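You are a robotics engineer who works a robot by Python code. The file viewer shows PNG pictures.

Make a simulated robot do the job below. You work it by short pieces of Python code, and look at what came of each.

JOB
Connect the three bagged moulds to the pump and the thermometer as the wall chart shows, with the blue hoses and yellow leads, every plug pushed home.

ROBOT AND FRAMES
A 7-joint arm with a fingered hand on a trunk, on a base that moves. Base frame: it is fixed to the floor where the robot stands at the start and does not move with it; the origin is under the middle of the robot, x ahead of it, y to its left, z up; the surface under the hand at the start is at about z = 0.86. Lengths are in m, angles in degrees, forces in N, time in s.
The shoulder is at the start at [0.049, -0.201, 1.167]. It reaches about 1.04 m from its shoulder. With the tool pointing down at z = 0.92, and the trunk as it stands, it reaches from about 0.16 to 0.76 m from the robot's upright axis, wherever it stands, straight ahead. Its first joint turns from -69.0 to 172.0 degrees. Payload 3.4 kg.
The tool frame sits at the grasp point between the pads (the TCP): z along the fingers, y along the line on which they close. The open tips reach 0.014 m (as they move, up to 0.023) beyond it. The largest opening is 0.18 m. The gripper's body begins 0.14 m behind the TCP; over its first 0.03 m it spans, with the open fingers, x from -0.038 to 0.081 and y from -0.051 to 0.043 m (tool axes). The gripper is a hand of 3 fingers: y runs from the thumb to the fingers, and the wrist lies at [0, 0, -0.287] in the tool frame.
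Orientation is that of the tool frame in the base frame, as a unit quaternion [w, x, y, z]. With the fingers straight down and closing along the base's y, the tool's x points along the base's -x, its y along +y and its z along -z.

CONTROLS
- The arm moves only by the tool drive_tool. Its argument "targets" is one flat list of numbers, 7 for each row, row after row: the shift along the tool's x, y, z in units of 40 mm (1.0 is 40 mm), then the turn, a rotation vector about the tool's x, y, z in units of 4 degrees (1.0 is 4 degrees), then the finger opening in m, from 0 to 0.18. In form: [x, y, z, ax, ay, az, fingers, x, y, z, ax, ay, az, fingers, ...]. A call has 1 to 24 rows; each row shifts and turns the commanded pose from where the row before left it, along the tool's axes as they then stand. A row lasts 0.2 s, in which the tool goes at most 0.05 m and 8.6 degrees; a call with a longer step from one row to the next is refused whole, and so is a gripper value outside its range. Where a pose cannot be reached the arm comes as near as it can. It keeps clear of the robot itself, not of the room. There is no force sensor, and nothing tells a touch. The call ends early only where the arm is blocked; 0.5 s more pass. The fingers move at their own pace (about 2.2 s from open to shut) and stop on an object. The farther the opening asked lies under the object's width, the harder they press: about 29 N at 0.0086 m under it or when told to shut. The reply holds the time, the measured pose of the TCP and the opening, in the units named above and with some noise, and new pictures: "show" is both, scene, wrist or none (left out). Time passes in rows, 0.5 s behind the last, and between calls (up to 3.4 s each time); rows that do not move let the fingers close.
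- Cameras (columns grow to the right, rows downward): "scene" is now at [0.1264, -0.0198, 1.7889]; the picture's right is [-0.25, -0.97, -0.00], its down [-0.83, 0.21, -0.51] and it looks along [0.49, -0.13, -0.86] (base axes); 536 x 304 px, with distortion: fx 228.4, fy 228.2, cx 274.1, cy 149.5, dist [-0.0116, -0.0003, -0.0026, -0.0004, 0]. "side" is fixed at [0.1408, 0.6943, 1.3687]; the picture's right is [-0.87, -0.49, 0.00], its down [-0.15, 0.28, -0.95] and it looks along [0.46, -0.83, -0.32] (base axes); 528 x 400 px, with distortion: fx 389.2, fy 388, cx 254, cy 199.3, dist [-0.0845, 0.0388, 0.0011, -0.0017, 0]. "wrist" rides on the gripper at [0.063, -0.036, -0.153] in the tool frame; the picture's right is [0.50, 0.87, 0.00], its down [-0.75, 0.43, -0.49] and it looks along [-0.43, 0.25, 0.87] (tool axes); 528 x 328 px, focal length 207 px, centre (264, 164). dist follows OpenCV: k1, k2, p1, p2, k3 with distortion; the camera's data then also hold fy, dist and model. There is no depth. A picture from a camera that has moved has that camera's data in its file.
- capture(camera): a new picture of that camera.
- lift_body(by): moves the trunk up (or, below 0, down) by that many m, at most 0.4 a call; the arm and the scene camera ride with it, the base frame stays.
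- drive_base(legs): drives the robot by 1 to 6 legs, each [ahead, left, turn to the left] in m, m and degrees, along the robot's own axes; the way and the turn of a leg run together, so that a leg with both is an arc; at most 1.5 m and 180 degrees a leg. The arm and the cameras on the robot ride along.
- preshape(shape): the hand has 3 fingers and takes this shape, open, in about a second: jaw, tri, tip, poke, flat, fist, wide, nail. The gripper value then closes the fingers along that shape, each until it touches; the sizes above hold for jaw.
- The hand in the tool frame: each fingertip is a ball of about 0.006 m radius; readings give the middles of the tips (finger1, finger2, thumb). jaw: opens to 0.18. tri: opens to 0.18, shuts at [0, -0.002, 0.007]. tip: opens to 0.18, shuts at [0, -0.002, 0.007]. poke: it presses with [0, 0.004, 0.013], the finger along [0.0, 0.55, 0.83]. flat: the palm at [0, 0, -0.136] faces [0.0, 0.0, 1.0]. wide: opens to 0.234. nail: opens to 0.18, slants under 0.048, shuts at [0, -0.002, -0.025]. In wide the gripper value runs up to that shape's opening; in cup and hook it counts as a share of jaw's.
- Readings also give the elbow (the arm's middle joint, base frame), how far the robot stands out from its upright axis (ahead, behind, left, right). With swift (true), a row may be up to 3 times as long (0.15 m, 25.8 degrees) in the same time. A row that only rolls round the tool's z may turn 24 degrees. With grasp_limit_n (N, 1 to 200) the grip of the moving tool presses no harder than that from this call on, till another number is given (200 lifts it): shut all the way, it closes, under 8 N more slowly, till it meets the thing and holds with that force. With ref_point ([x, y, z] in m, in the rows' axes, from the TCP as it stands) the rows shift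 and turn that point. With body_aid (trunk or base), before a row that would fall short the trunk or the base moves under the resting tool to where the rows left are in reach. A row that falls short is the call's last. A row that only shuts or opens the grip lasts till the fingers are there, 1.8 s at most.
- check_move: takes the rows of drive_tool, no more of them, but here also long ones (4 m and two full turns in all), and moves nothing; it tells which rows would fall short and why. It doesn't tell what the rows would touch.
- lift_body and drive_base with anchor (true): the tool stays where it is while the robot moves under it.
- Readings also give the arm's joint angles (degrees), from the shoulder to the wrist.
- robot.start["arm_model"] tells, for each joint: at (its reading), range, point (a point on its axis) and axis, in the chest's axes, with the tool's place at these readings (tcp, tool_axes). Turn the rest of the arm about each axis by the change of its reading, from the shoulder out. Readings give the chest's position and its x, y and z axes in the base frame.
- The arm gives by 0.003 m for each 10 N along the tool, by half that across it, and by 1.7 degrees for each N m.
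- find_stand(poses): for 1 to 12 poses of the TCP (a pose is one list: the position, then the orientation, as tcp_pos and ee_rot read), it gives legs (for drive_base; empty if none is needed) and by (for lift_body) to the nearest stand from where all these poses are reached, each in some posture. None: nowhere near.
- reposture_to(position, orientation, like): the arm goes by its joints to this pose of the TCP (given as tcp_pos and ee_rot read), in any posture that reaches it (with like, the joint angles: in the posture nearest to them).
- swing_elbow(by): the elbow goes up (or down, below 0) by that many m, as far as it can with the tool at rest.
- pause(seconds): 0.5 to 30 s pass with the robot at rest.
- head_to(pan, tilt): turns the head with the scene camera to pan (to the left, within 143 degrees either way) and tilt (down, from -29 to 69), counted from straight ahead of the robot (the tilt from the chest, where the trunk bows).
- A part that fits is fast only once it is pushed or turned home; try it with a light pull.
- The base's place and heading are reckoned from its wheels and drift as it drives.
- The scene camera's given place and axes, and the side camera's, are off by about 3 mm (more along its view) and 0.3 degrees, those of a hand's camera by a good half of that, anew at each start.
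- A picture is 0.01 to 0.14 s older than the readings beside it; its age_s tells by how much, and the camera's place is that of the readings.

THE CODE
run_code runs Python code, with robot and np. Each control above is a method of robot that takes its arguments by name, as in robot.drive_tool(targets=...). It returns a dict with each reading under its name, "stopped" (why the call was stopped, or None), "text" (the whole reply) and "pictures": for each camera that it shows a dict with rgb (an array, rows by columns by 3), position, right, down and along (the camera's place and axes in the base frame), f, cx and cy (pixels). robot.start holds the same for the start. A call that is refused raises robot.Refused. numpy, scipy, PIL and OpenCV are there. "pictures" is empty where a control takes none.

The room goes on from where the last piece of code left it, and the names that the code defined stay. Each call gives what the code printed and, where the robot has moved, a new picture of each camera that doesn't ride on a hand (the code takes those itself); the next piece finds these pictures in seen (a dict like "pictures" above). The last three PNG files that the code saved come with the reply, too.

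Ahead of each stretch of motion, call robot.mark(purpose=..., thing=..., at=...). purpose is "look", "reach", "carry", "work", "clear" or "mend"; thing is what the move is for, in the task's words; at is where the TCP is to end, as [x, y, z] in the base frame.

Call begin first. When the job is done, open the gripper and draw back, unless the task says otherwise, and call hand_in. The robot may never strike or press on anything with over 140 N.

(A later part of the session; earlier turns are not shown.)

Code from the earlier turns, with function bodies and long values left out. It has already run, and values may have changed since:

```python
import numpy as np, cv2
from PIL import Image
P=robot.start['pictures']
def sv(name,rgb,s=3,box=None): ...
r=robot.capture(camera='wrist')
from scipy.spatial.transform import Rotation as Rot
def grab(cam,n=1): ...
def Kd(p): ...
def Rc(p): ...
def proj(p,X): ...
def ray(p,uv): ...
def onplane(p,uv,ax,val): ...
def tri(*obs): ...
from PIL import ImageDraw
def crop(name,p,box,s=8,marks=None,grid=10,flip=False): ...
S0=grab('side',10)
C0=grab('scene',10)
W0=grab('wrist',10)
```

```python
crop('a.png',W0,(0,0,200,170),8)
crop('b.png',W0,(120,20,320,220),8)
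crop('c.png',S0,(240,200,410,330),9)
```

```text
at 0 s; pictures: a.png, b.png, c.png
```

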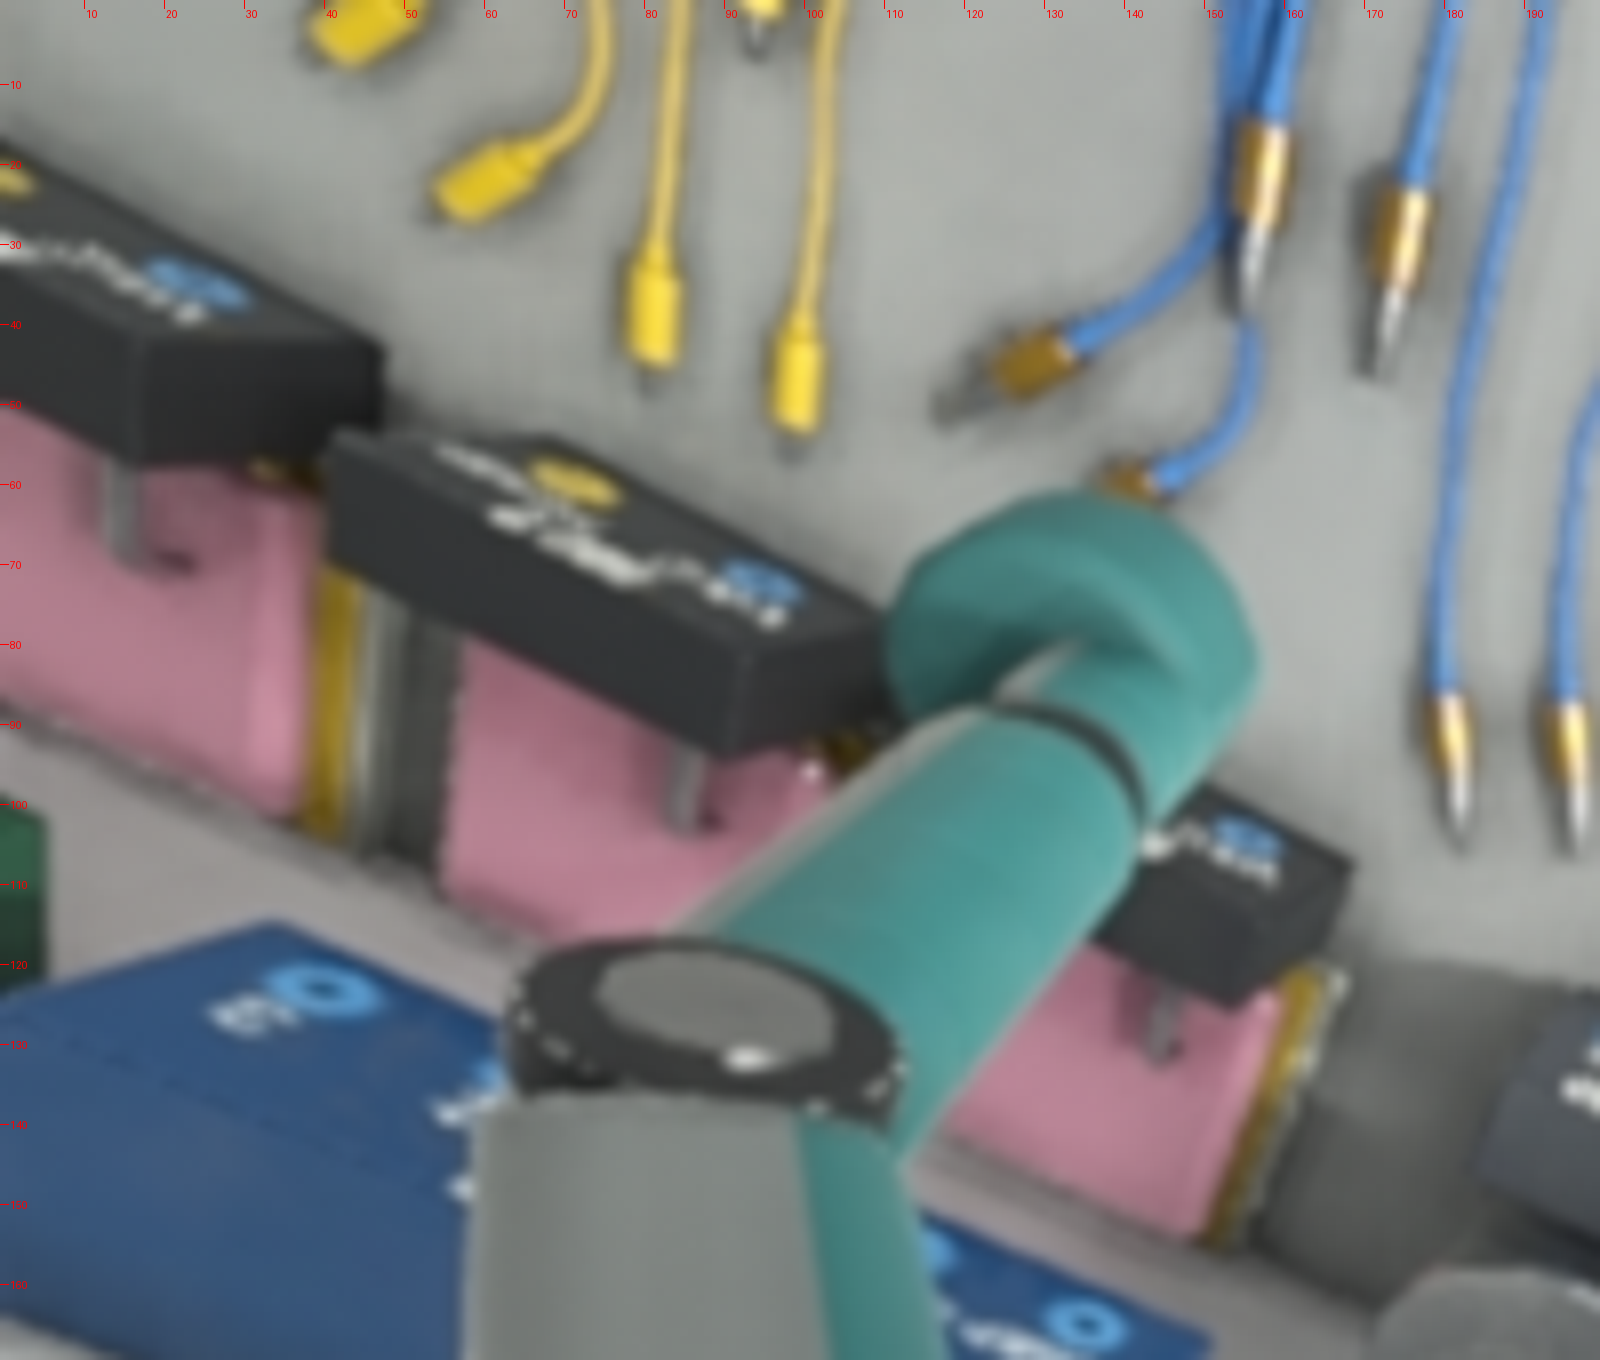

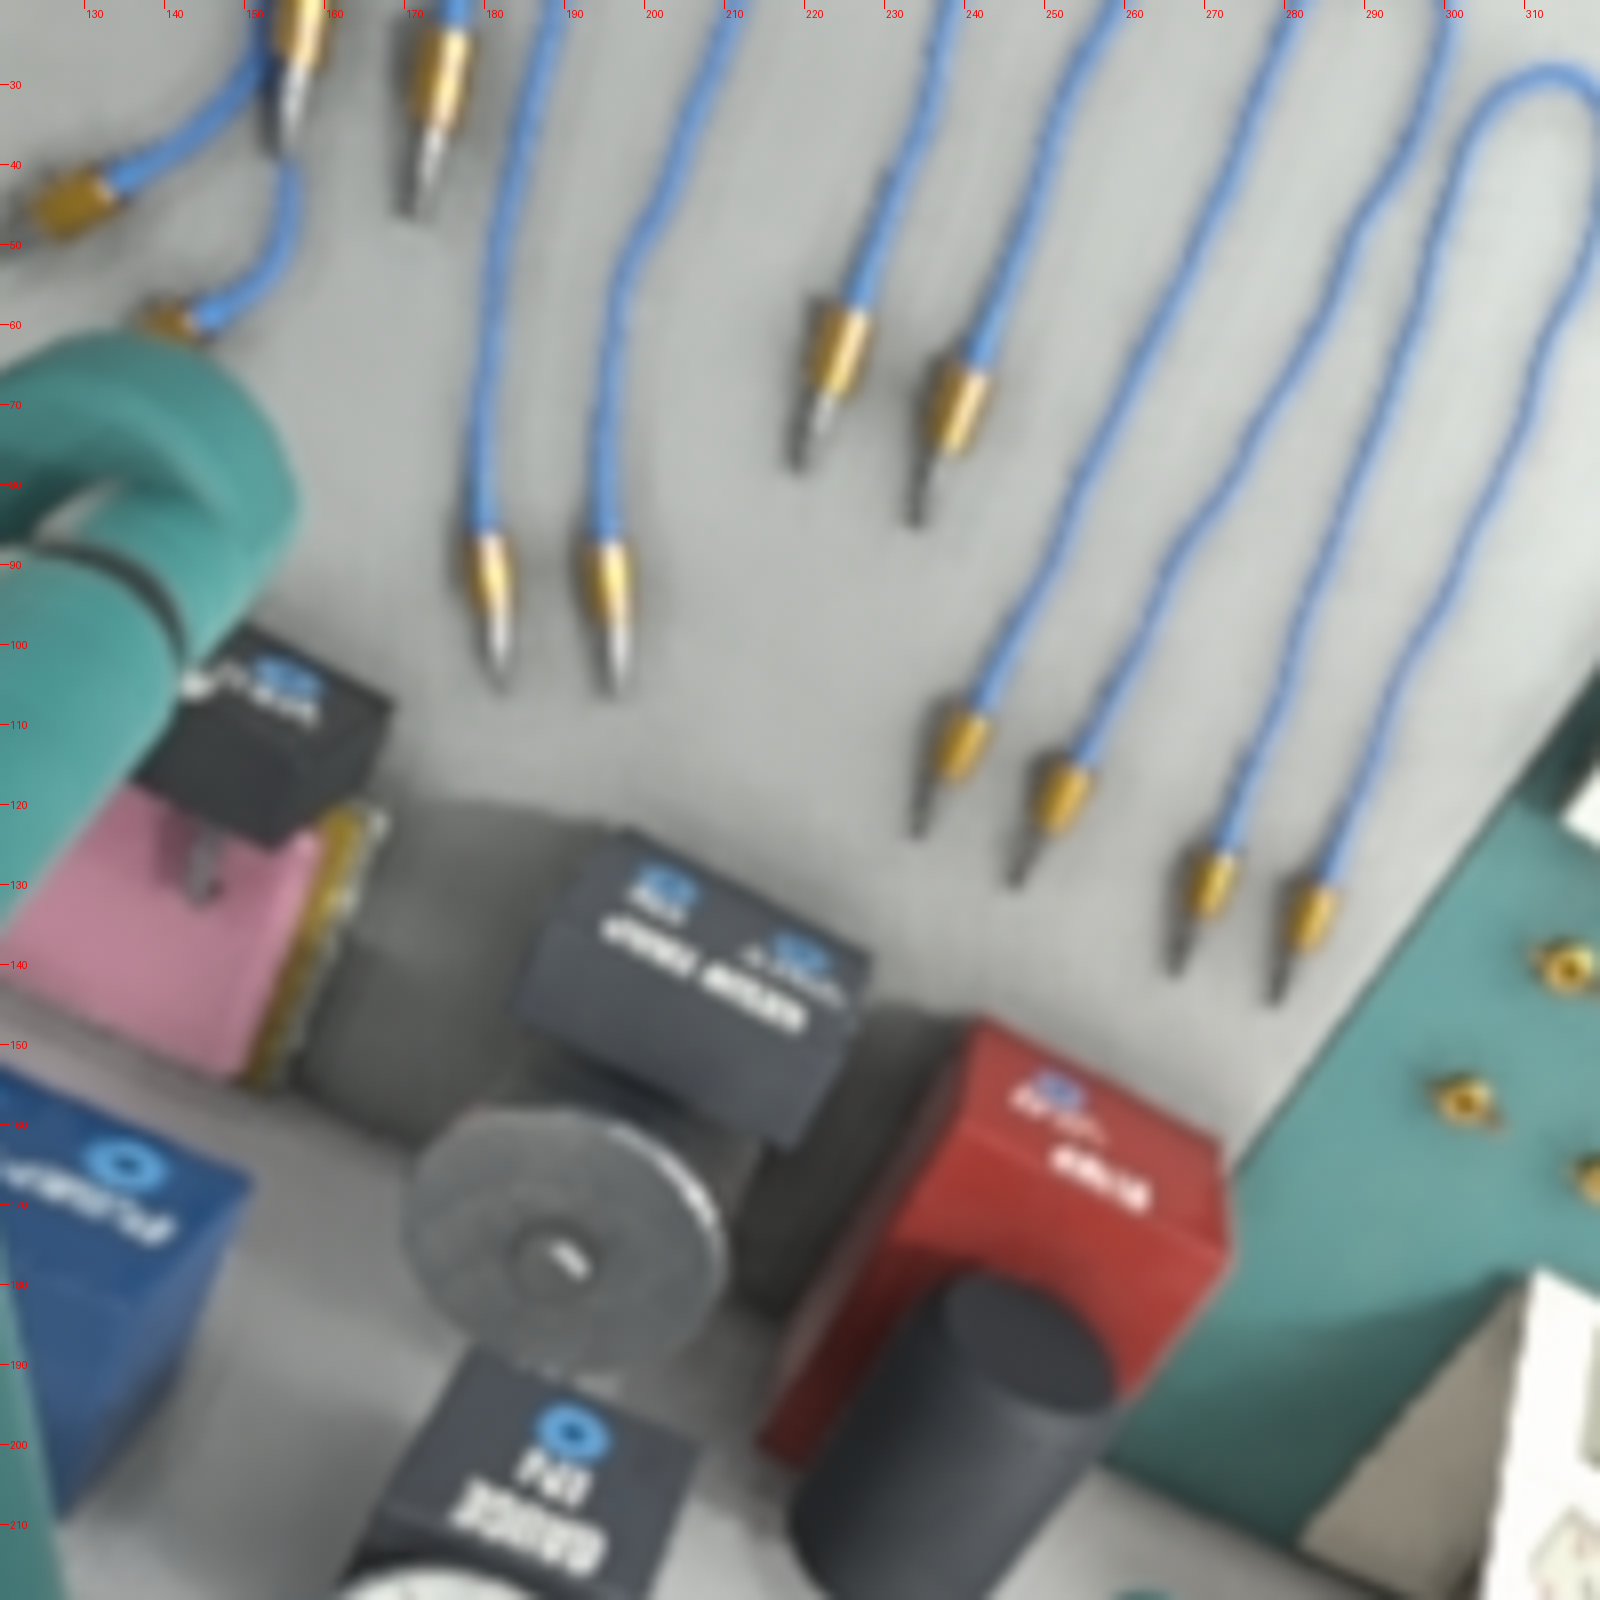

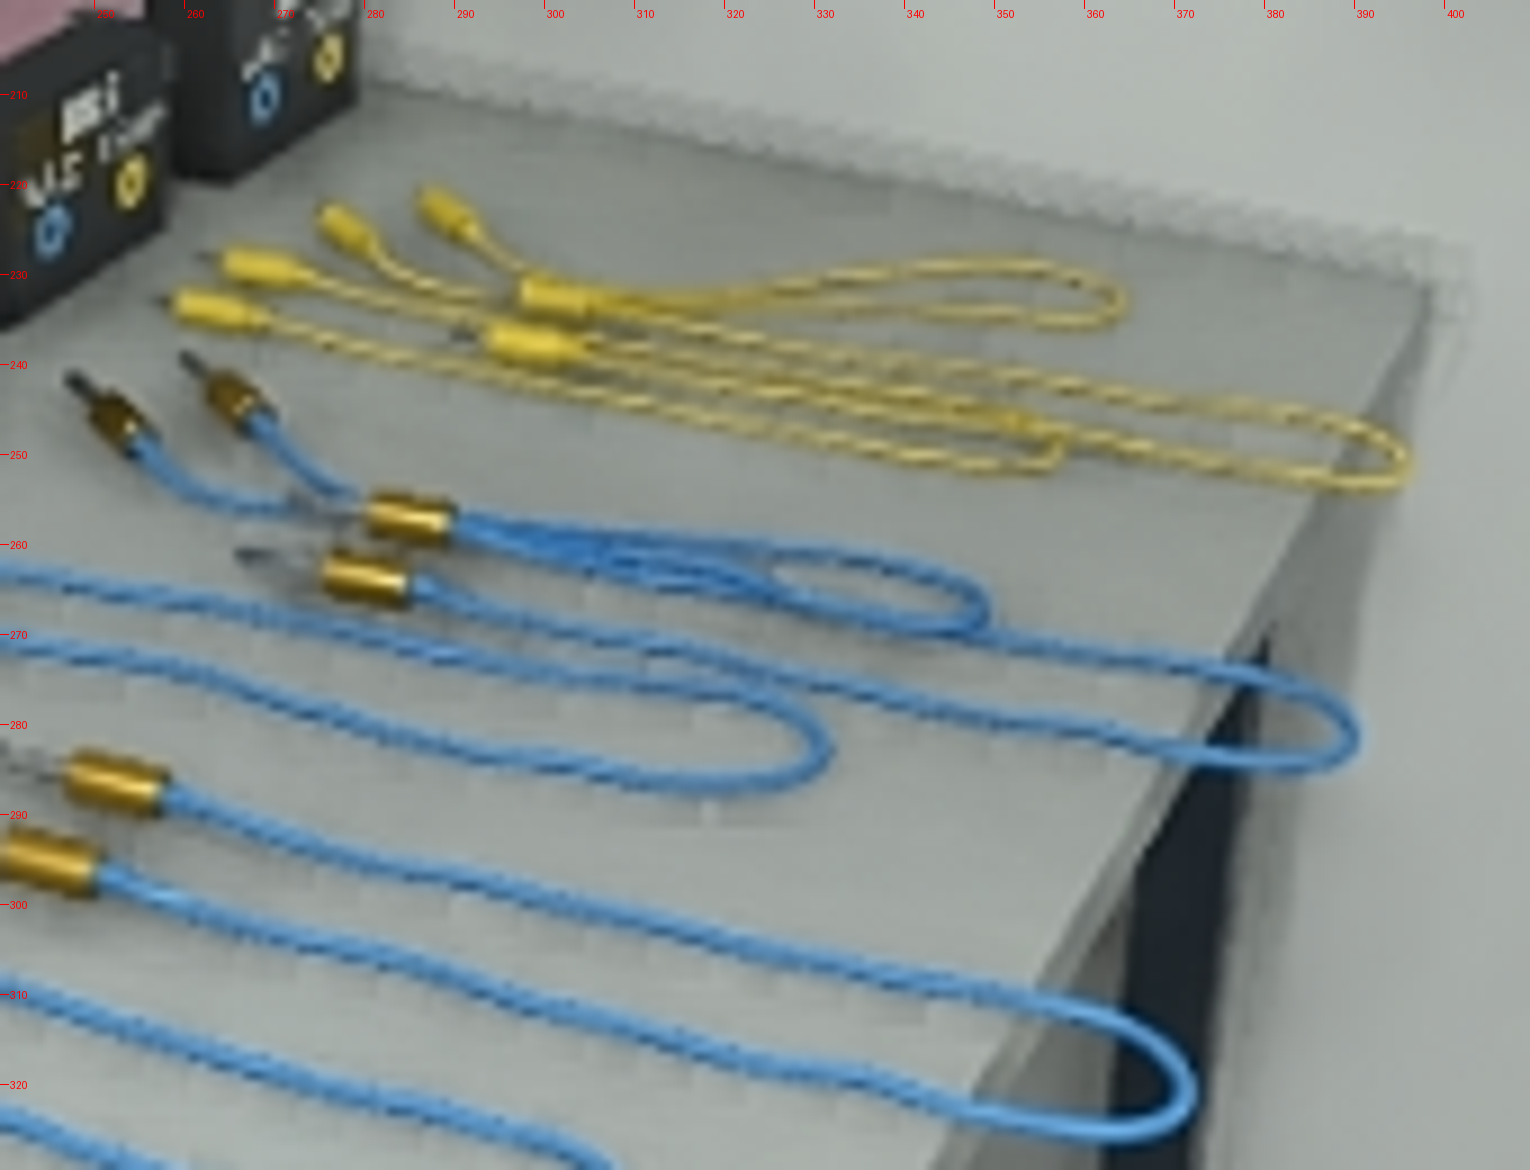

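```python
sS=dict(gauge=(134.9,193.4),mP=(176.8,189.5),mG=(188.5,185.1),m1=(199.4,180.9),m2=(209.4,177.2),m3=(218.9,173.5),t1=(238.4,165.9),t2=(246.8,162.9),t3=(254.7,159.9),
 b3v=(268.8,210.4),b3t=(275.9,205.7),b2v=(245.2,225.4),b2t=(253.9,219.7),b1v=(216.1,243.4),b1t=(227.1,236.5),tin=(183.4,262.1),tout=(169.1,270.9),pump=(135,292))
sC=dict(pump=(201.8,147.5),tout=(226.3,142.8),tin=(237.6,140.4),b1v=(267.9,134.9),b1t=(279.5,133),gauge=(214.8,100.9),t1=(320.3,87.5),t2=(331.8,85.6),t3=(343.1,83.6))
sW=dict(pump=(251.9,155.6),tout=(219.6,138.6),tin=(202.9,130),b1v=(155.4,104.4),gauge=(191,198.6),mP=(135.3,165.1),m3=(39.9,123.3),b2v=(94.6,72.3),b2t=(71.3,59.9),b3v=(24,35))
for k in sS:
    o=[(S0,sS[k])]
    if k in sC:o.append((C0,sC[k]))
    if k in sW:o.append((W0,sW[k]))
    if len(o)>1: print(k,*tri(*o))
# plugs: brass centres
pS=[(154,329.5),(164.5,318),(184.7,302.5),(195.8,293.5),(245,295),(252.3,286.5),(224,268.3),(226,260.7),(280.3,263.3),(284.5,256.3),(252.6,245.7),(265.7,243.5)]
pC=[(193.3,172),(202.3,168.7),(217.3,165.5),(226.7,163),(241.7,180.5),(251,177.5),(254.3,155.3),(261.8,150),(281.9,172.3),(290.5,169.3),(287.8,147.3),(295.8,150.5)]
pW=[(283.4,134.2),(271,129.8),(252.2,118.8),(239.2,112.2),(238.7,70.3),(224,63),(195.6,92),(180.3,91),(174,28.5),(157,20.5),None,(128,44.7)]
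for i in range(12):
    o=[(S0,pS[i]),(C0,pC[i])]+([(W0,pW[i])] if pW[i] else [])
    print(i,*tri(*o))
for a,b in [((262,233.6),(99,47)),((267.3,228.6),(81,38.5)),((277.5,224.3),(59,22.5)),((288.7,222.3),(44,3))]:
    print(*tri((S0,a),(W0,b)))
for uv in [(298.5,237),(301,232)]: print(onplane(S0,uv,2,0.866))
# table corners, wall
for uv in [(398,230),(280,208),(308,399)]: print('tbl',onplane(S0,uv,2,0.86))
for uv in [(394,203),(190,252),(185,155)]: print('tblC',onplane(C0,uv,2,0.86))
```

```text
gauge [0.8239 0.055  1.0838] [0.0061, 0.005, 0.0024]
mP [ 0.8232 -0.095   1.0559] [0.0037, 0.0037]
m3 [ 0.8182 -0.2935  1.0575] [0.0035, 0.0035]
t1 [ 0.8128 -0.4056  1.0572] [0.0058, 0.0058]
t2 [ 0.8114 -0.46    1.0569] [0.0059, 0.0059]
t3 [ 0.8097 -0.5138  1.0575] [0.0058, 0.0058]
b3v [ 0.7251 -0.4631  0.8967] [0.004, 0.004]
b2v [ 0.7297 -0.3059  0.894 ] [0.0039, 0.0039]
b2t [ 0.7277 -0.3602  0.8956] [0.0042, 0.0042]
b1v [ 0.7303 -0.1443  0.894 ] [0.0053, 0.0039, 0.0033]
b1t [ 0.7282 -0.1981  0.8945] [0.0052, 0.0052]
tin [ 0.7329 -0.0002  0.898 ] [0.0055, 0.0042, 0.0036]
tout [0.7339 0.0534 0.8971] [0.0061, 0.0044, 0.0033]
pump [0.7366 0.1659 0.8963] [0.0059, 0.0041, 0.0033]
0 [0.6337 0.2201 0.8704] [0.0048, 0.0026, 0.0028]
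1 [0.6408 0.1795 0.8704] [0.0055, 0.0032, 0.0033]
2 [0.6395 0.1125 0.8712] [0.0059, 0.003, 0.0038]
3 [0.6412 0.0696 0.8712] [0.0056, 0.0027, 0.0039]
4 [0.5393 0.018  0.8717] [0.0042, 0.0027, 0.004]
5 [ 0.5431 -0.0237  0.8716] [0.0044, 0.0026, 0.0041]
6 [ 0.6486 -0.061   0.8747] [0.0052, 0.0044, 0.0045]
7 [ 0.6677 -0.0999  0.8745] [0.0054, 0.004, 0.0038]
8 [ 0.5336 -0.1609  0.8742] [0.0047, 0.0037, 0.0044]
9 [ 0.5385 -0.2009  0.876 ] [0.0061, 0.0044, 0.0045]
10 [ 0.653  -0.219   0.8734] [0.0046, 0.0046]
11 [ 0.6253 -0.2519  0.8748] [0.0053, 0.0038, 0.0035]
[ 0.6715 -0.3162  0.8739] [0.0059, 0.0059]
[ 0.6736 -0.3567  0.8761] [0.0059, 0.0059]
[ 0.6631 -0.408   0.8754] [0.0044, 0.0044]
[ 0.6376 -0.4408  0.8764] [0.0035, 0.0035]
[ 0.5714 -0.3625  0.866 ]
[ 0.5802 -0.4038  0.866 ]
tbl [ 0.3031 -0.592   0.86  ]
tbl [ 0.749  -0.5968  0.86  ]
tbl [0.3028 0.2238 0.86  ]
tblC [ 0.283  -0.5756  0.86  ]
tblC [0.3046 0.2606 0.86  ]
tblC [0.7345 0.2539 0.86  ]
at 0 s; pictures: none, as the robot has not moved
```

```python
def Rq(q): return Rot.from_quat([q[1],q[2],q[3],q[0]]).as_matrix()
def qR(R):
    q=Rot.from_matrix(R).as_quat(); return [q[3],q[0],q[1],q[2]]
st=robot.start
R0=Rq(st['ee_rot']);p0=np.array(st['tcp_pos'])
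tips=p0+np.array(st['fingertips'])@R0.T
print(tips)
crop('a.png',S0,(160,0,300,115),11,marks=proj(S0,tips))
crop('b.png',W0,(90,40,480,328),4,marks=proj(W0,tips),grid=20)
crop('c.png',C0,(150,60,260,175),10,marks=proj(C0,tips))
print((W0['position']-p0)@R0, Rc(W0)@R0)
```

```text
[[ 0.435   0.1286  1.3189]
 [ 0.6006  0.1285  1.3177]
 [ 0.5179 -0.0154  1.3187]]
[ 0.0619 -0.0344 -0.156 ] [[ 0.499   0.8666  0.0006]
 [-0.7538  0.4345 -0.493 ]
 [-0.4274  0.2456  0.8701]]
at 0 s; pictures: a.png, b.png, c.png
```

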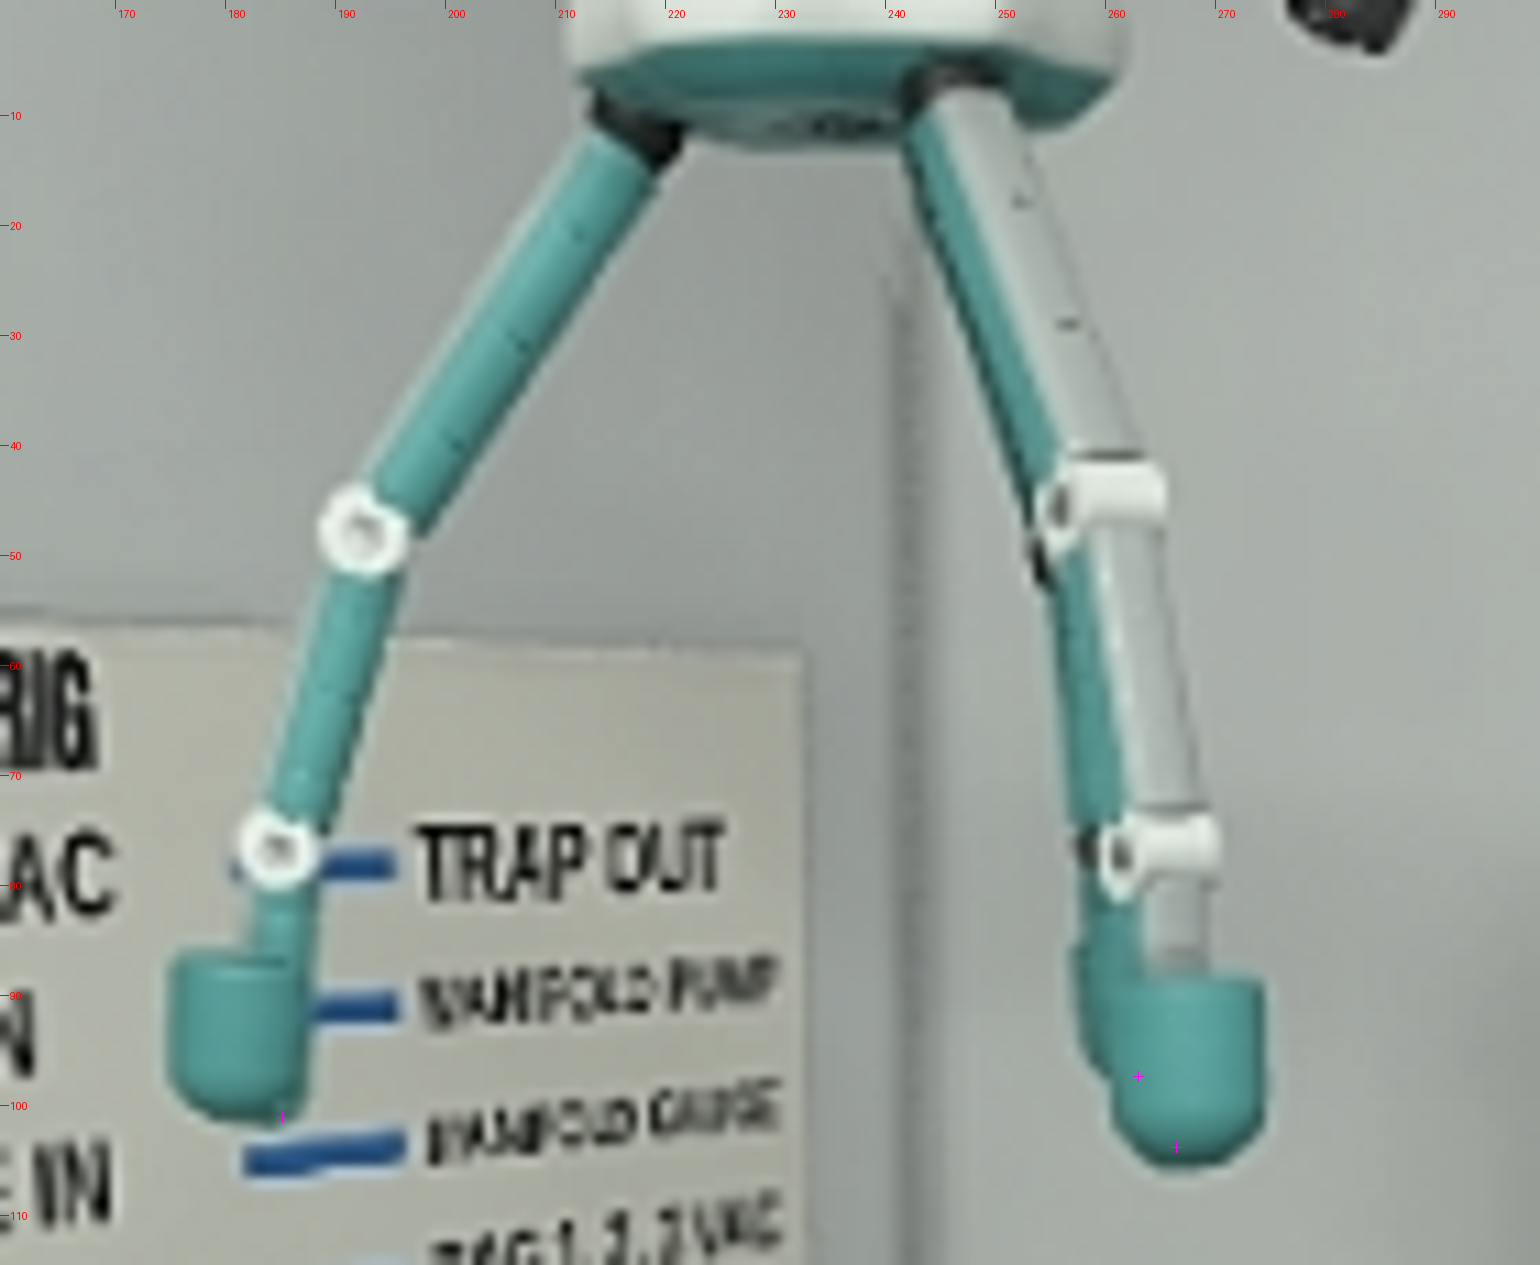

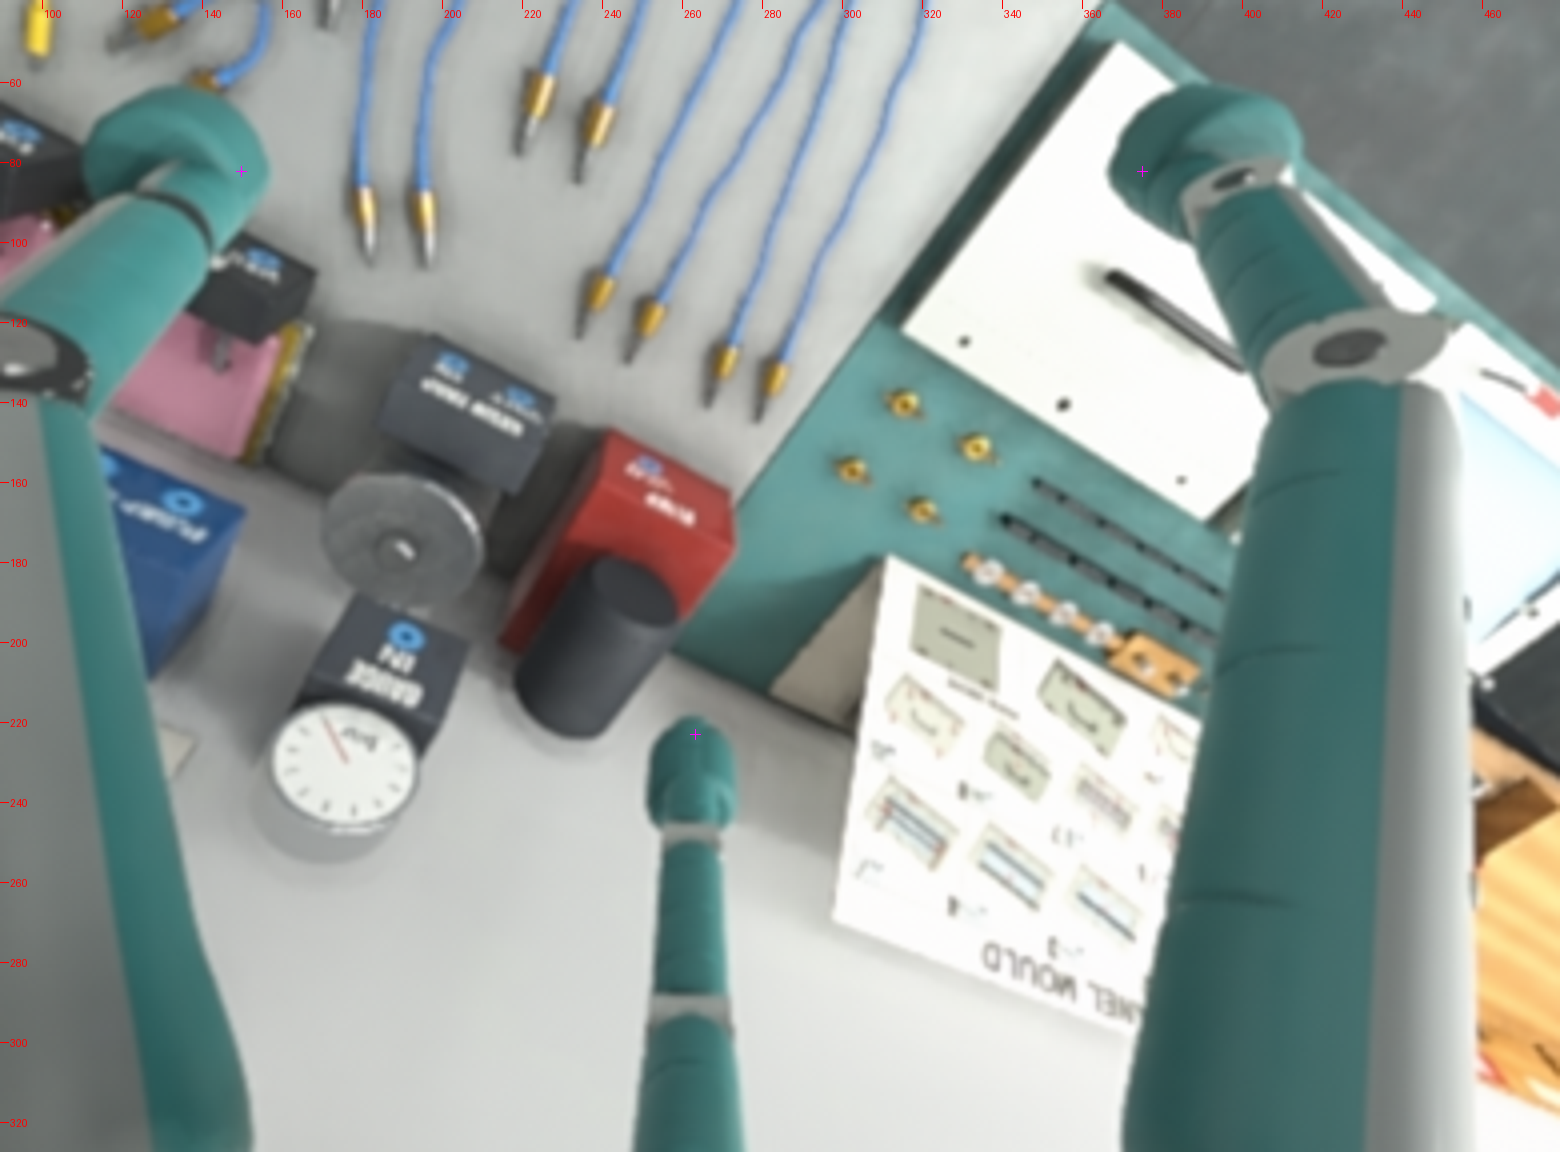

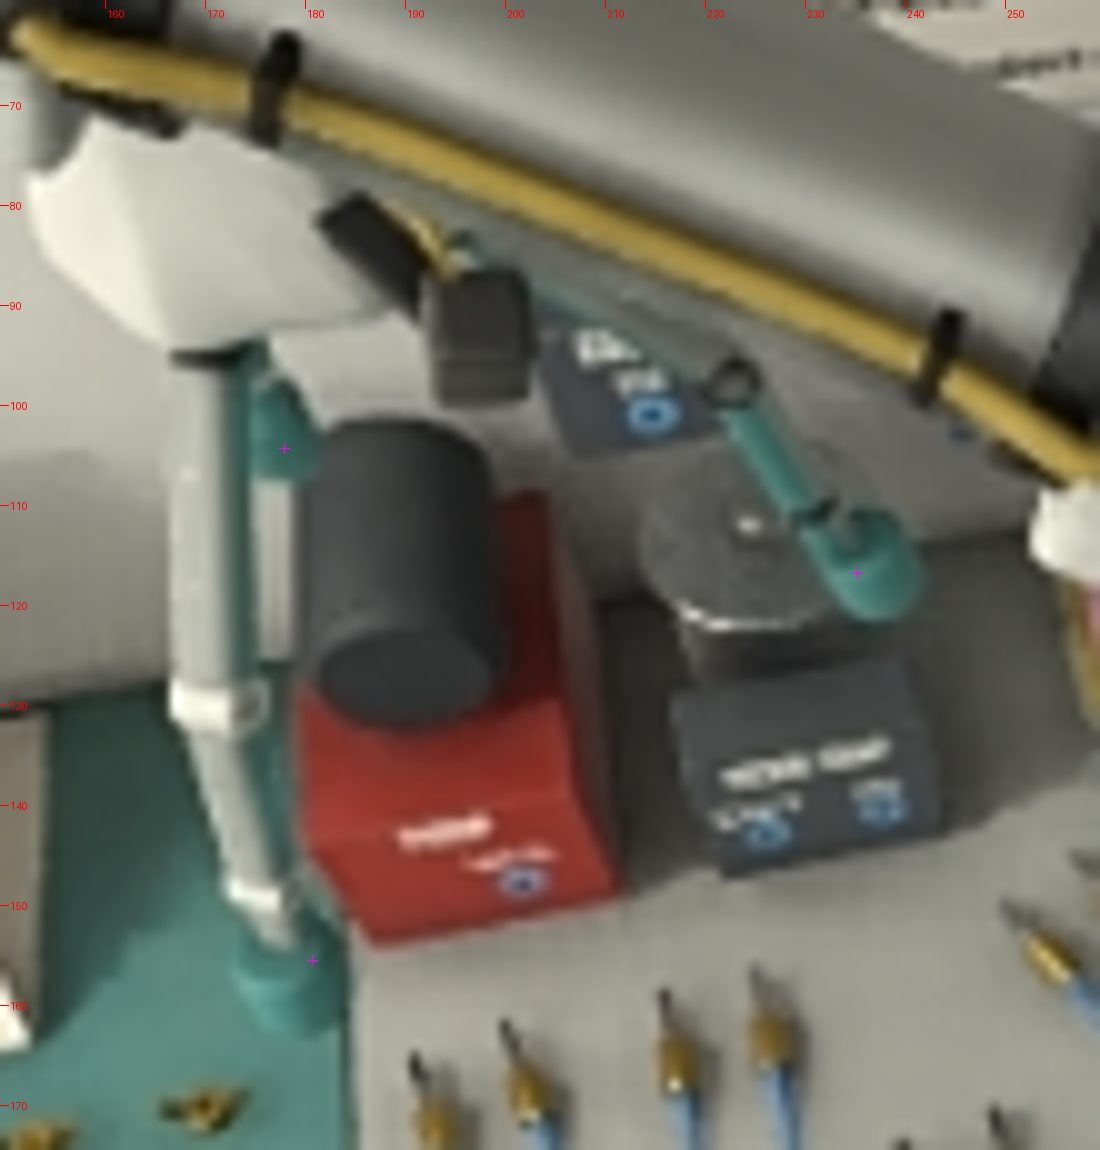

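```python
# finger 2 plane
dirf=np.array([np.cos(np.pi/6),np.sin(np.pi/6),0]);nf=np.array([-dirf[1],dirf[0],0])
for nm,uv in dict(root=(216.5,10.5),kn=(192.5,47.5),dj=(184.7,76.5),tipb=(184,101.3),capo=(174.5,90),capi=(188,90),captop=(180,86)).items():
    o,v=ray(S0,uv);t=((p0-o)@nf)/(v@nf);X=o+t*v;print(nm,round((X-p0)@dirf,4),round(p0[2]-X[2],4))
# corner
def planes(p,a,b):
    o,v1=ray(p,a);_,v2=ray(p,b);n=np.cross(v1,v2);n/=np.linalg.norm(n);return n,n@o
n1,d1=planes(S0,(242,30),(243.5,195));n2,d2=planes(C0,(367,10),(352,60))
for z in (0.9,1.1,1.3): print(np.linalg.solve(np.array([n1,n2,[0,0,1]]),[d1,d2,z]))
# face corners from side on the planes
for nm,uv,x in [('pumpTR',(145.5,261),.735),('pumpBR',(148.5,295.5),.735),('pumpBL',(109,322),.735),('pumpTL',(105,284),.735),('trapTL',(160,253),.735),('trapTR',(188,237),.735),('bag1TL',(209,229.5),.735),('bag1BL',(209.7,255),.735),('bag1TR',(232,218),.735),('bag3TR',(279.5,191),.735),('manTL',(168,172.5),.82),('manBL',(169,199.3),.82),('manTR',(223,155.5),.82),('gTL',(120,176),.82),('gBL',(123.5,205.5),.82),('thTR',(259,144.5),.82)]:
    print(nm,onplane(S0,uv,0,x))
print('dial',tri((S0,(129,156)),(W0,(175.5,230.5))))
print('motor',tri((S0,(109,249)),(W0,(248,187)),(C0,(190,127))))
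print('lid',tri((S0,(145,221.5)),(W0,(189,177.5)),(C0,(224.5,112))))
am=robot.start['arm_model']
def chest(st): return np.array(st['chest position']),np.array(st['chest axes']).T
def fk(q,cp=None,cR=None):
    T=np.eye(4);pts=[];axs=[]
    for i in range(7):
        a=np.array(am['axis'][i]);a/=np.linalg.norm(a);p=np.array(am['point'][i])
        pts.append(T[:3,:3]@p+T[:3,3]);axs.append(T[:3,:3]@a)
        R=Rot.from_rotvec(a*np.radians(q[i]-am['at'][i])).as_matrix();M=np.eye(4);M[:3,:3]=R;M[:3,3]=p-R@p;T=T@M
    P=T[:3,:3]@np.array(am['tcp'])+T[:3,3];R=T[:3,:3]@np.array(am['tool_axes']).T
    pts=np.array(pts);axs=np.array(axs)
    if cp is not None: return cp+cR@P,cR@R,cp+pts@cR.T,axs@cR.T
    return P,R,pts,axs
cp,cR=chest(st)
print(fk(st['joint angles'],cp,cR)[:3])
print(fk([0]*7,cp,cR))
r=robot.check_move(targets=[0,0,5,0,0,0,0.04]);print(r)
```

```text
root 0.0349 -0.1448
kn 0.0783 -0.0845
dj 0.0943 -0.0353
tipb 0.0977 0.0082
capo 0.1138 -0.012
capi 0.0895 -0.0118
captop 0.1035 -0.0189
[ 0.9244 -0.6146  0.9   ]
[ 0.916  -0.6005  1.1   ]
[ 0.9076 -0.5864  1.3   ]
pumpTR [0.735  0.1329 0.963 ]
pumpBR [0.735  0.1349 0.8742]
pumpBL [0.735  0.252  0.8738]
pumpTL [0.735  0.2478 0.9626]
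trapTL [0.735  0.0852 0.9626]
trapTR [ 0.735  -0.0197  0.9632]
bag1TL [ 0.735  -0.1111  0.9506]
bag1BL [ 0.735  -0.1095  0.8729]
bag1TR [ 0.735  -0.2296  0.9448]
bag3TR [ 0.735  -0.5594  0.9415]
manTL [ 0.82   -0.0561  1.1152]
manBL [ 0.82   -0.0527  1.0419]
manTR [ 0.82   -0.3159  1.1124]
gTL [0.82   0.1041 1.1433]
gBL [0.82   0.1033 1.072 ]
thTR [ 0.82   -0.5546  1.1098]
dial (array([0.8369, 0.0537, 1.1766]), [0.0026, 0.0026])
motor (array([0.7824, 0.1839, 0.999 ]), [0.0058, 0.0037, 0.0036])
lid (array([0.8291, 0.0274, 1.0014]), [0.0044, 0.0044, 0.0062])
(array([0.5143, 0.0823, 1.3275]), array([[-1.    , -0.0002,  0.0035],
       [-0.0002,  1.    , -0.0015],
       [-0.0035, -0.0014, -1.    ]]), array([[ 0.0495, -0.1275,  1.1668],
       [ 0.0495, -0.2024,  1.1668],
       [ 0.1298, -0.2042,  1.2497],
       [ 0.3159, -0.1763,  1.4451],
       [ 0.3728, -0.0973,  1.512 ],
       [ 0.5134,  0.0828,  1.6148],
       [ 0.5135,  0.0826,  1.5597]]))
(array([-0.0491, -0.2687,  0.1442]), array([[ 0.0003,  0.9954, -0.096 ],
       [ 1.    , -0.0002,  0.    ],
       [ 0.    , -0.0959, -0.9954]]), array([[ 0.0495, -0.1275,  1.1668],
       [ 0.0494, -0.2024,  1.1668],
       [ 0.0384, -0.2024,  1.0519],
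       [ 0.0446, -0.2023,  0.7807],
       [ 0.0017, -0.2023,  0.6706],
       [-0.0214, -0.2687,  0.4302],
       [-0.0268, -0.2686,  0.3754]]), array([[-0.    , -1.    ,  0.    ],
       [-0.9954,  0.0001,  0.0957],
       [-0.0957,  0.0001, -0.9954],
       [-0.0001, -1.    , -0.0001],
       [-0.0958,  0.0001, -0.9954],
       [-0.0002, -1.    , -0.    ],
       [-0.096 ,  0.    , -0.9954]]))
{'stopped': None, 'text': 'every row is in reach\nfingertips at the last pose, as now bent (base frame): [[0.434, 0.131, 1.119], [0.6, 0.131, 1.119], [0.517, -0.013, 1.119]]', 'every row is in reach': '', 'fingertips at the last pose, as now bent (base frame)': [[0.434, 0.131, 1.119], [0.6, 0.131, 1.119], [0.517, -0.013, 1.119]], 'pictures': {}}
at 0 s; pictures: scene, side
```

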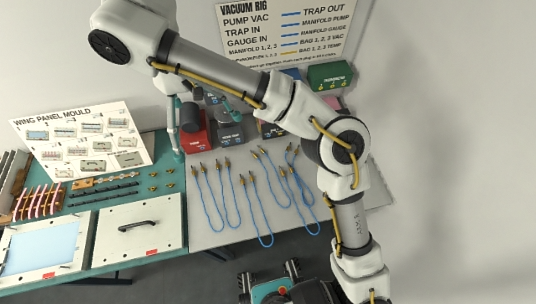

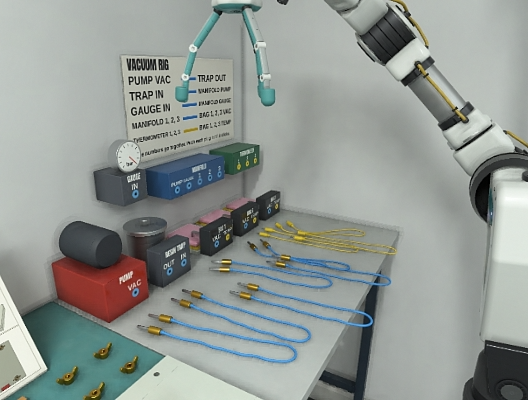

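```python
from scipy.optimize import least_squares
def Rax(ax,deg): return Rot.from_euler(ax,deg,degrees=True).as_matrix()
def Rgrip(theta=52,yaw=0,top='f1',pitch=0):
    t=np.radians(theta)
    z=np.array([np.sin(t),0,-np.cos(t)]);y=np.array([-np.cos(t),0,-np.sin(t)]);x=np.cross(y,z)
    R=np.array([x,y,z]).T
    if top=='f1': R=R@Rax('z',-120)
    return Rax('z',yaw)@Rax('y',-pitch)@R
Rg=Rgrip(); print(Rg@np.array([.866,.5,0]), Rg@np.array([.063,-.036,-.153]))
lo=np.array(am['range'])[:,0];hi=np.array(am['range'])[:,1]
def ik(P,R,q0,cp,cR,w=1e-4):
    def f(q):
        p,r,_,_=fk(q,cp,cR)
        return np.r_[(p-P)*10,Rot.from_matrix(r@R.T).as_rotvec()*3,(q-q0)*w]
    s=least_squares(f,np.clip(q0,lo+.1,hi-.1),bounds=(lo,hi));p,r,pts,_=fk(s.x,cp,cR)
    return s.x,np.linalg.norm(p-P),pts
for h in (0.2,):
  for top in('f1','th'):
    print('h',h,top)
    for P,yaw in [((.64,.07,.87),0),((.63,.22,.87),0),((.72,.166,.895),0),((.53,-.2,.87),0),((.625,-.25,.87),-35),((.64,-.44,.87),-35),((.575,-.4,.87),0),((.715,-.515,.895),0),((.8,-.515,1.057),0),((.8,.055,1.085),0)]:
        q,e,pts=ik(np.array(P),Rgrip(52,yaw,top),np.array([20,15,0,90,0,-40,0.]),cp+[0,0,h],cR)
        print(P,q.round(0),round(e,4),'elbow',pts[3].round(2))
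```

```text
[ 0.6156 -0.      0.788 ] [-0.0981  0.0627  0.123 ]
h 0.2 f1
(0.64, 0.07, 0.87) [  5. -23. -26.  85. -48. -49.  95.] 0.0 elbow [ 0.07 -0.04  1.02]
(0.63, 0.22, 0.87) [ 18. -23. -47.  64. -51. -60. 124.] 0.0 elbow [ 0.15 -0.03  1.04]
(0.72, 0.166, 0.895) [ 26. -23. -36.  61. -45. -55. 114.] 0.0 elbow [ 0.2  -0.03  1.05]
(0.53, -0.2, 0.87) [-12. -23.   4. 123.  -6. -52.  41.] 0.0 elbow [-0.03 -0.05  1.02]
(0.625, -0.25, 0.87) [  7. -23.   2.  95. -55. -52. 101.] 0.0 elbow [ 0.09 -0.05  1.01]
(0.64, -0.44, 0.87) [ 24. -23.  35.  95. -30. -45.  61.] 0.0 elbow [ 0.19 -0.07  1.03]
(0.575, -0.4, 0.87) [  2.  -4.  25. 114.  21. -63.  32.] 0.0 elbow [ 0.06 -0.19  0.98]
(0.715, -0.515, 0.895) [ 25.  11.  26.  85.  26. -61.  29.] 0.0 elbow [ 0.2  -0.29  1.02]
(0.8, -0.515, 1.057) [ 45.  14.  22.  80.  18. -74.  35.] 0.0 elbow [ 0.31 -0.31  1.1 ]
(0.8, 0.055, 1.085) [ 40. -23. -22.  79. -29. -72.  86.] 0.0 elbow [ 0.27 -0.04  1.09]
h 0.2 th
(0.64, 0.07, 0.87) [ 35.  12. -76.  90. -19. -74. -99.] 0.0 elbow [ 0.25 -0.25  1.04]
(0.63, 0.22, 0.87) [ 37. -10. -78.  68. -23. -74. -96.] 0.0 elbow [ 0.25 -0.11  1.05]
(0.72, 0.166, 0.895) [  45.   -5.  -74.   66.  -15.  -69. -101.] 0.0 elbow [ 0.3  -0.14  1.08]
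(0.53, -0.2, 0.87) [ 11.  51. -60. 120. -25. -60. -96.] 0.0 elbow [ 0.09 -0.48  1.11]
(0.625, -0.25, 0.87) [ 24.  30. -56. 100. -20. -86. -89.] 0.0 elbow [ 0.18 -0.37  1.04]
(0.64, -0.44, 0.87) [ 20.  49. -47.  98. -10. -67. -88.] 0.0 elbow [ 0.14 -0.48  1.11]
(0.575, -0.4, 0.87) [  7.  71. -50. 106. -23. -30. -82.] 0.0 elbow [ 0.07 -0.56  1.22]
(0.715, -0.515, 0.895) [ 53.  68. -88.  76. -18.  -8. -73.] 0.0 elbow [ 0.18 -0.55  1.25]
(0.8, -0.515, 1.057) [  46.   59.  -42.   86.   48.  -42. -156.] 0.0 elbow [ 0.21 -0.52  1.22]
(0.8, 0.055, 1.085) [  62.    9.  -69.   87.    8.  -80. -113.] 0.0 elbow [ 0.38 -0.24  1.17]
at 0 s; pictures: none, as the robot has not moved
```

```python
ST=dict(robot.start)
def upd(r,show=True):
    global ST
    if 'tcp_pos' in r: ST={k:v for k,v in r.items() if k!='pictures'}
    if show: print('t',r.get('clock'),'stop',r.get('stopped'),'tcp',r.get('tcp_pos'),'w',r.get('width'),'q',r.get('joint angles'),'elb',r.get('elbow'))
    return r
robot.mark(purpose='reach',thing='blue hose plug for TRAP OUT',at=[0.55,0.06,1.06])
r=upd(robot.lift_body(by=0.2,anchor=True));print(r['text'])
cp,cR=chest(ST)
def ik(P,R,q0,cp,cR,w=(1e-4,)*6+(0,)):
    w=np.array(w)
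    def f(q):
        p,r,_,_=fk(q,cp,cR)
        return np.r_[(p-P)*10,Rot.from_matrix(r@R.T).as_rotvec()*3,(q-q0)*w]
    s=least_squares(f,np.clip(q0,lo+.1,hi-.1),bounds=(lo,hi));p,r,pts,_=fk(s.x,cp,cR)
    return s.x,np.linalg.norm(p-P),pts
P1=np.array([.55,.06,1.06])
q1,e,pts=ik(P1,Rgrip(),np.array([40,12,-60,100,-20,-70,120.]),cp,cR);print(q1,e,pts[3])
q0=np.array(ST['joint angles'])
for t in np.linspace(0,1,11):
    p,R,pts,_=fk(q0+(q1-q0)*t,cp,cR);print(round(t,1),p,R[:,2],pts[3])
```

```text
t 3.5 stop None tcp [0.5173, 0.0809, 1.3251] w 0.1798 q [124.7, 10.3, -96.2, 88.0, 123.8, -91.9, -13.7] elb [0.3379, -0.2372, 1.5818]
clock: 3.5
tcp_pos: [0.5173, 0.0809, 1.3251]
ee_rot: [-0.001, 0.0, 1.0, 0.001]
width: 0.1798
shape: jaw
fingertips: [[0.0829, 0.048, 0.0068], [-0.0827, 0.0479, 0.0076], [0.0, -0.096, 0.0068]]
joint angles: [124.7, 10.3, -96.2, 88.0, 123.8, -91.9, -13.7]
elbow: [0.3379, -0.2372, 1.5818]
trunk travel left (down, up): [-0.475, 0.067]
robot x, y, heading: [0.0035, -0.001, -0.1]
stands out: [0.61, 0.256, 0.238, 0.308]
chest position: [0.0047, -0.002, 1.3689]
chest axes: [[1.0, 0.0, -0.0053], [0.0, 1.0, 0.002], [0.0053, -0.002, 1.0]]
head pan, tilt: [-14.4, 59.1]
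[  26.5196    5.6786  -63.3408  117.9471  -20.5989 -100.3009  117.705 ] 7.71251744447459e-07 [ 0.2051 -0.2104  1.0299]
0.0 [0.5136 0.0834 1.3264] [ 0.0015 -0.0018 -1.    ] [ 0.3391 -0.2386  1.5843]
0.1 [0.5454 0.0871 1.2684] [ 0.0819 -0.0431 -0.9957] [ 0.3706 -0.2353  1.5286]
0.2 [0.5689 0.0986 1.2165] [ 0.1696 -0.0475 -0.9843] [ 0.3925 -0.2321  1.4685]
0.3 [0.5844 0.1153 1.1721] [ 0.2593 -0.0202 -0.9656] [ 0.4041 -0.2291  1.4055]
0.4 [0.5928 0.1336 1.1364] [ 0.3474  0.0283 -0.9373] [ 0.405  -0.2261  1.3414]
0.5 [0.5956 0.1491 1.1096] [ 0.4326  0.0845 -0.8976] [ 0.3953 -0.2232  1.278 ]
0.6 [0.5941 0.1573 1.0911] [ 0.5152  0.1329 -0.8467] [ 0.3751 -0.2205  1.217 ]
0.7 [0.5895 0.1545 1.0792] [ 0.5955  0.1587 -0.7875] [ 0.3451 -0.2178  1.1602]
0.8 [0.5817 0.1378 1.0715] [ 0.6718  0.1495 -0.7255] [ 0.306  -0.2153  1.1092]
0.9 [0.5694 0.1061 1.0656] [ 0.7389  0.0973 -0.6668] [ 0.2589 -0.2128  1.0653]
1.0 [0.55 0.06 1.06] [ 0.788   0.     -0.6157] [ 0.2051 -0.2104  1.0299]
at 4 s; pictures: scene, side
```

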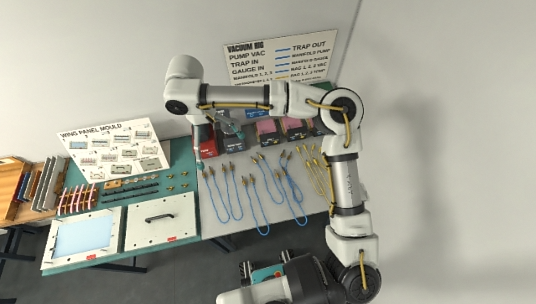

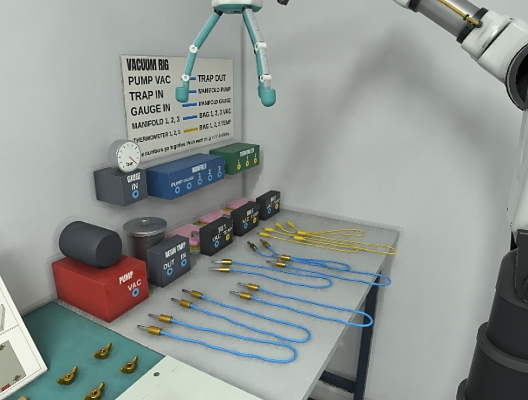

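```python
C1=grab('scene',10)
P1=np.array([.565,.07,1.0])
q1,e,pts=ik(P1,Rgrip(),np.array([35,18,-65,105,-25,-85,120.]),cp,cR);print(q1,e,pts[3])
robot.mark(purpose='reach',thing='blue hose plug for TRAP OUT',at=list(P1))
r=upd(robot.reposture_to(position=P1.tolist(),orientation=qR(Rgrip()),like=q1.tolist()))
W1=grab('wrist',8);W1['st']=dict(ST)
crop('a.png',W1,(0,0,528,328),3,grid=20)
crop('b.png',C1,(190,90,350,240),9)
```

```text
[ 27.8701   9.5583 -68.7402 110.7294 -19.1617 -92.6903 126.7922] 2.2091095166232978e-07 [ 0.21   -0.2353  1.0342]
t 8.3 stop None tcp [0.5655, 0.0689, 0.9988] w 0.1798 q [30.5, 10.9, -71.7, 111.1, -17.2, -93.8, 129.9] elb [0.2235, -0.2459, 1.0487]
at 8 s; pictures: scene, side, a.png, b.png
```

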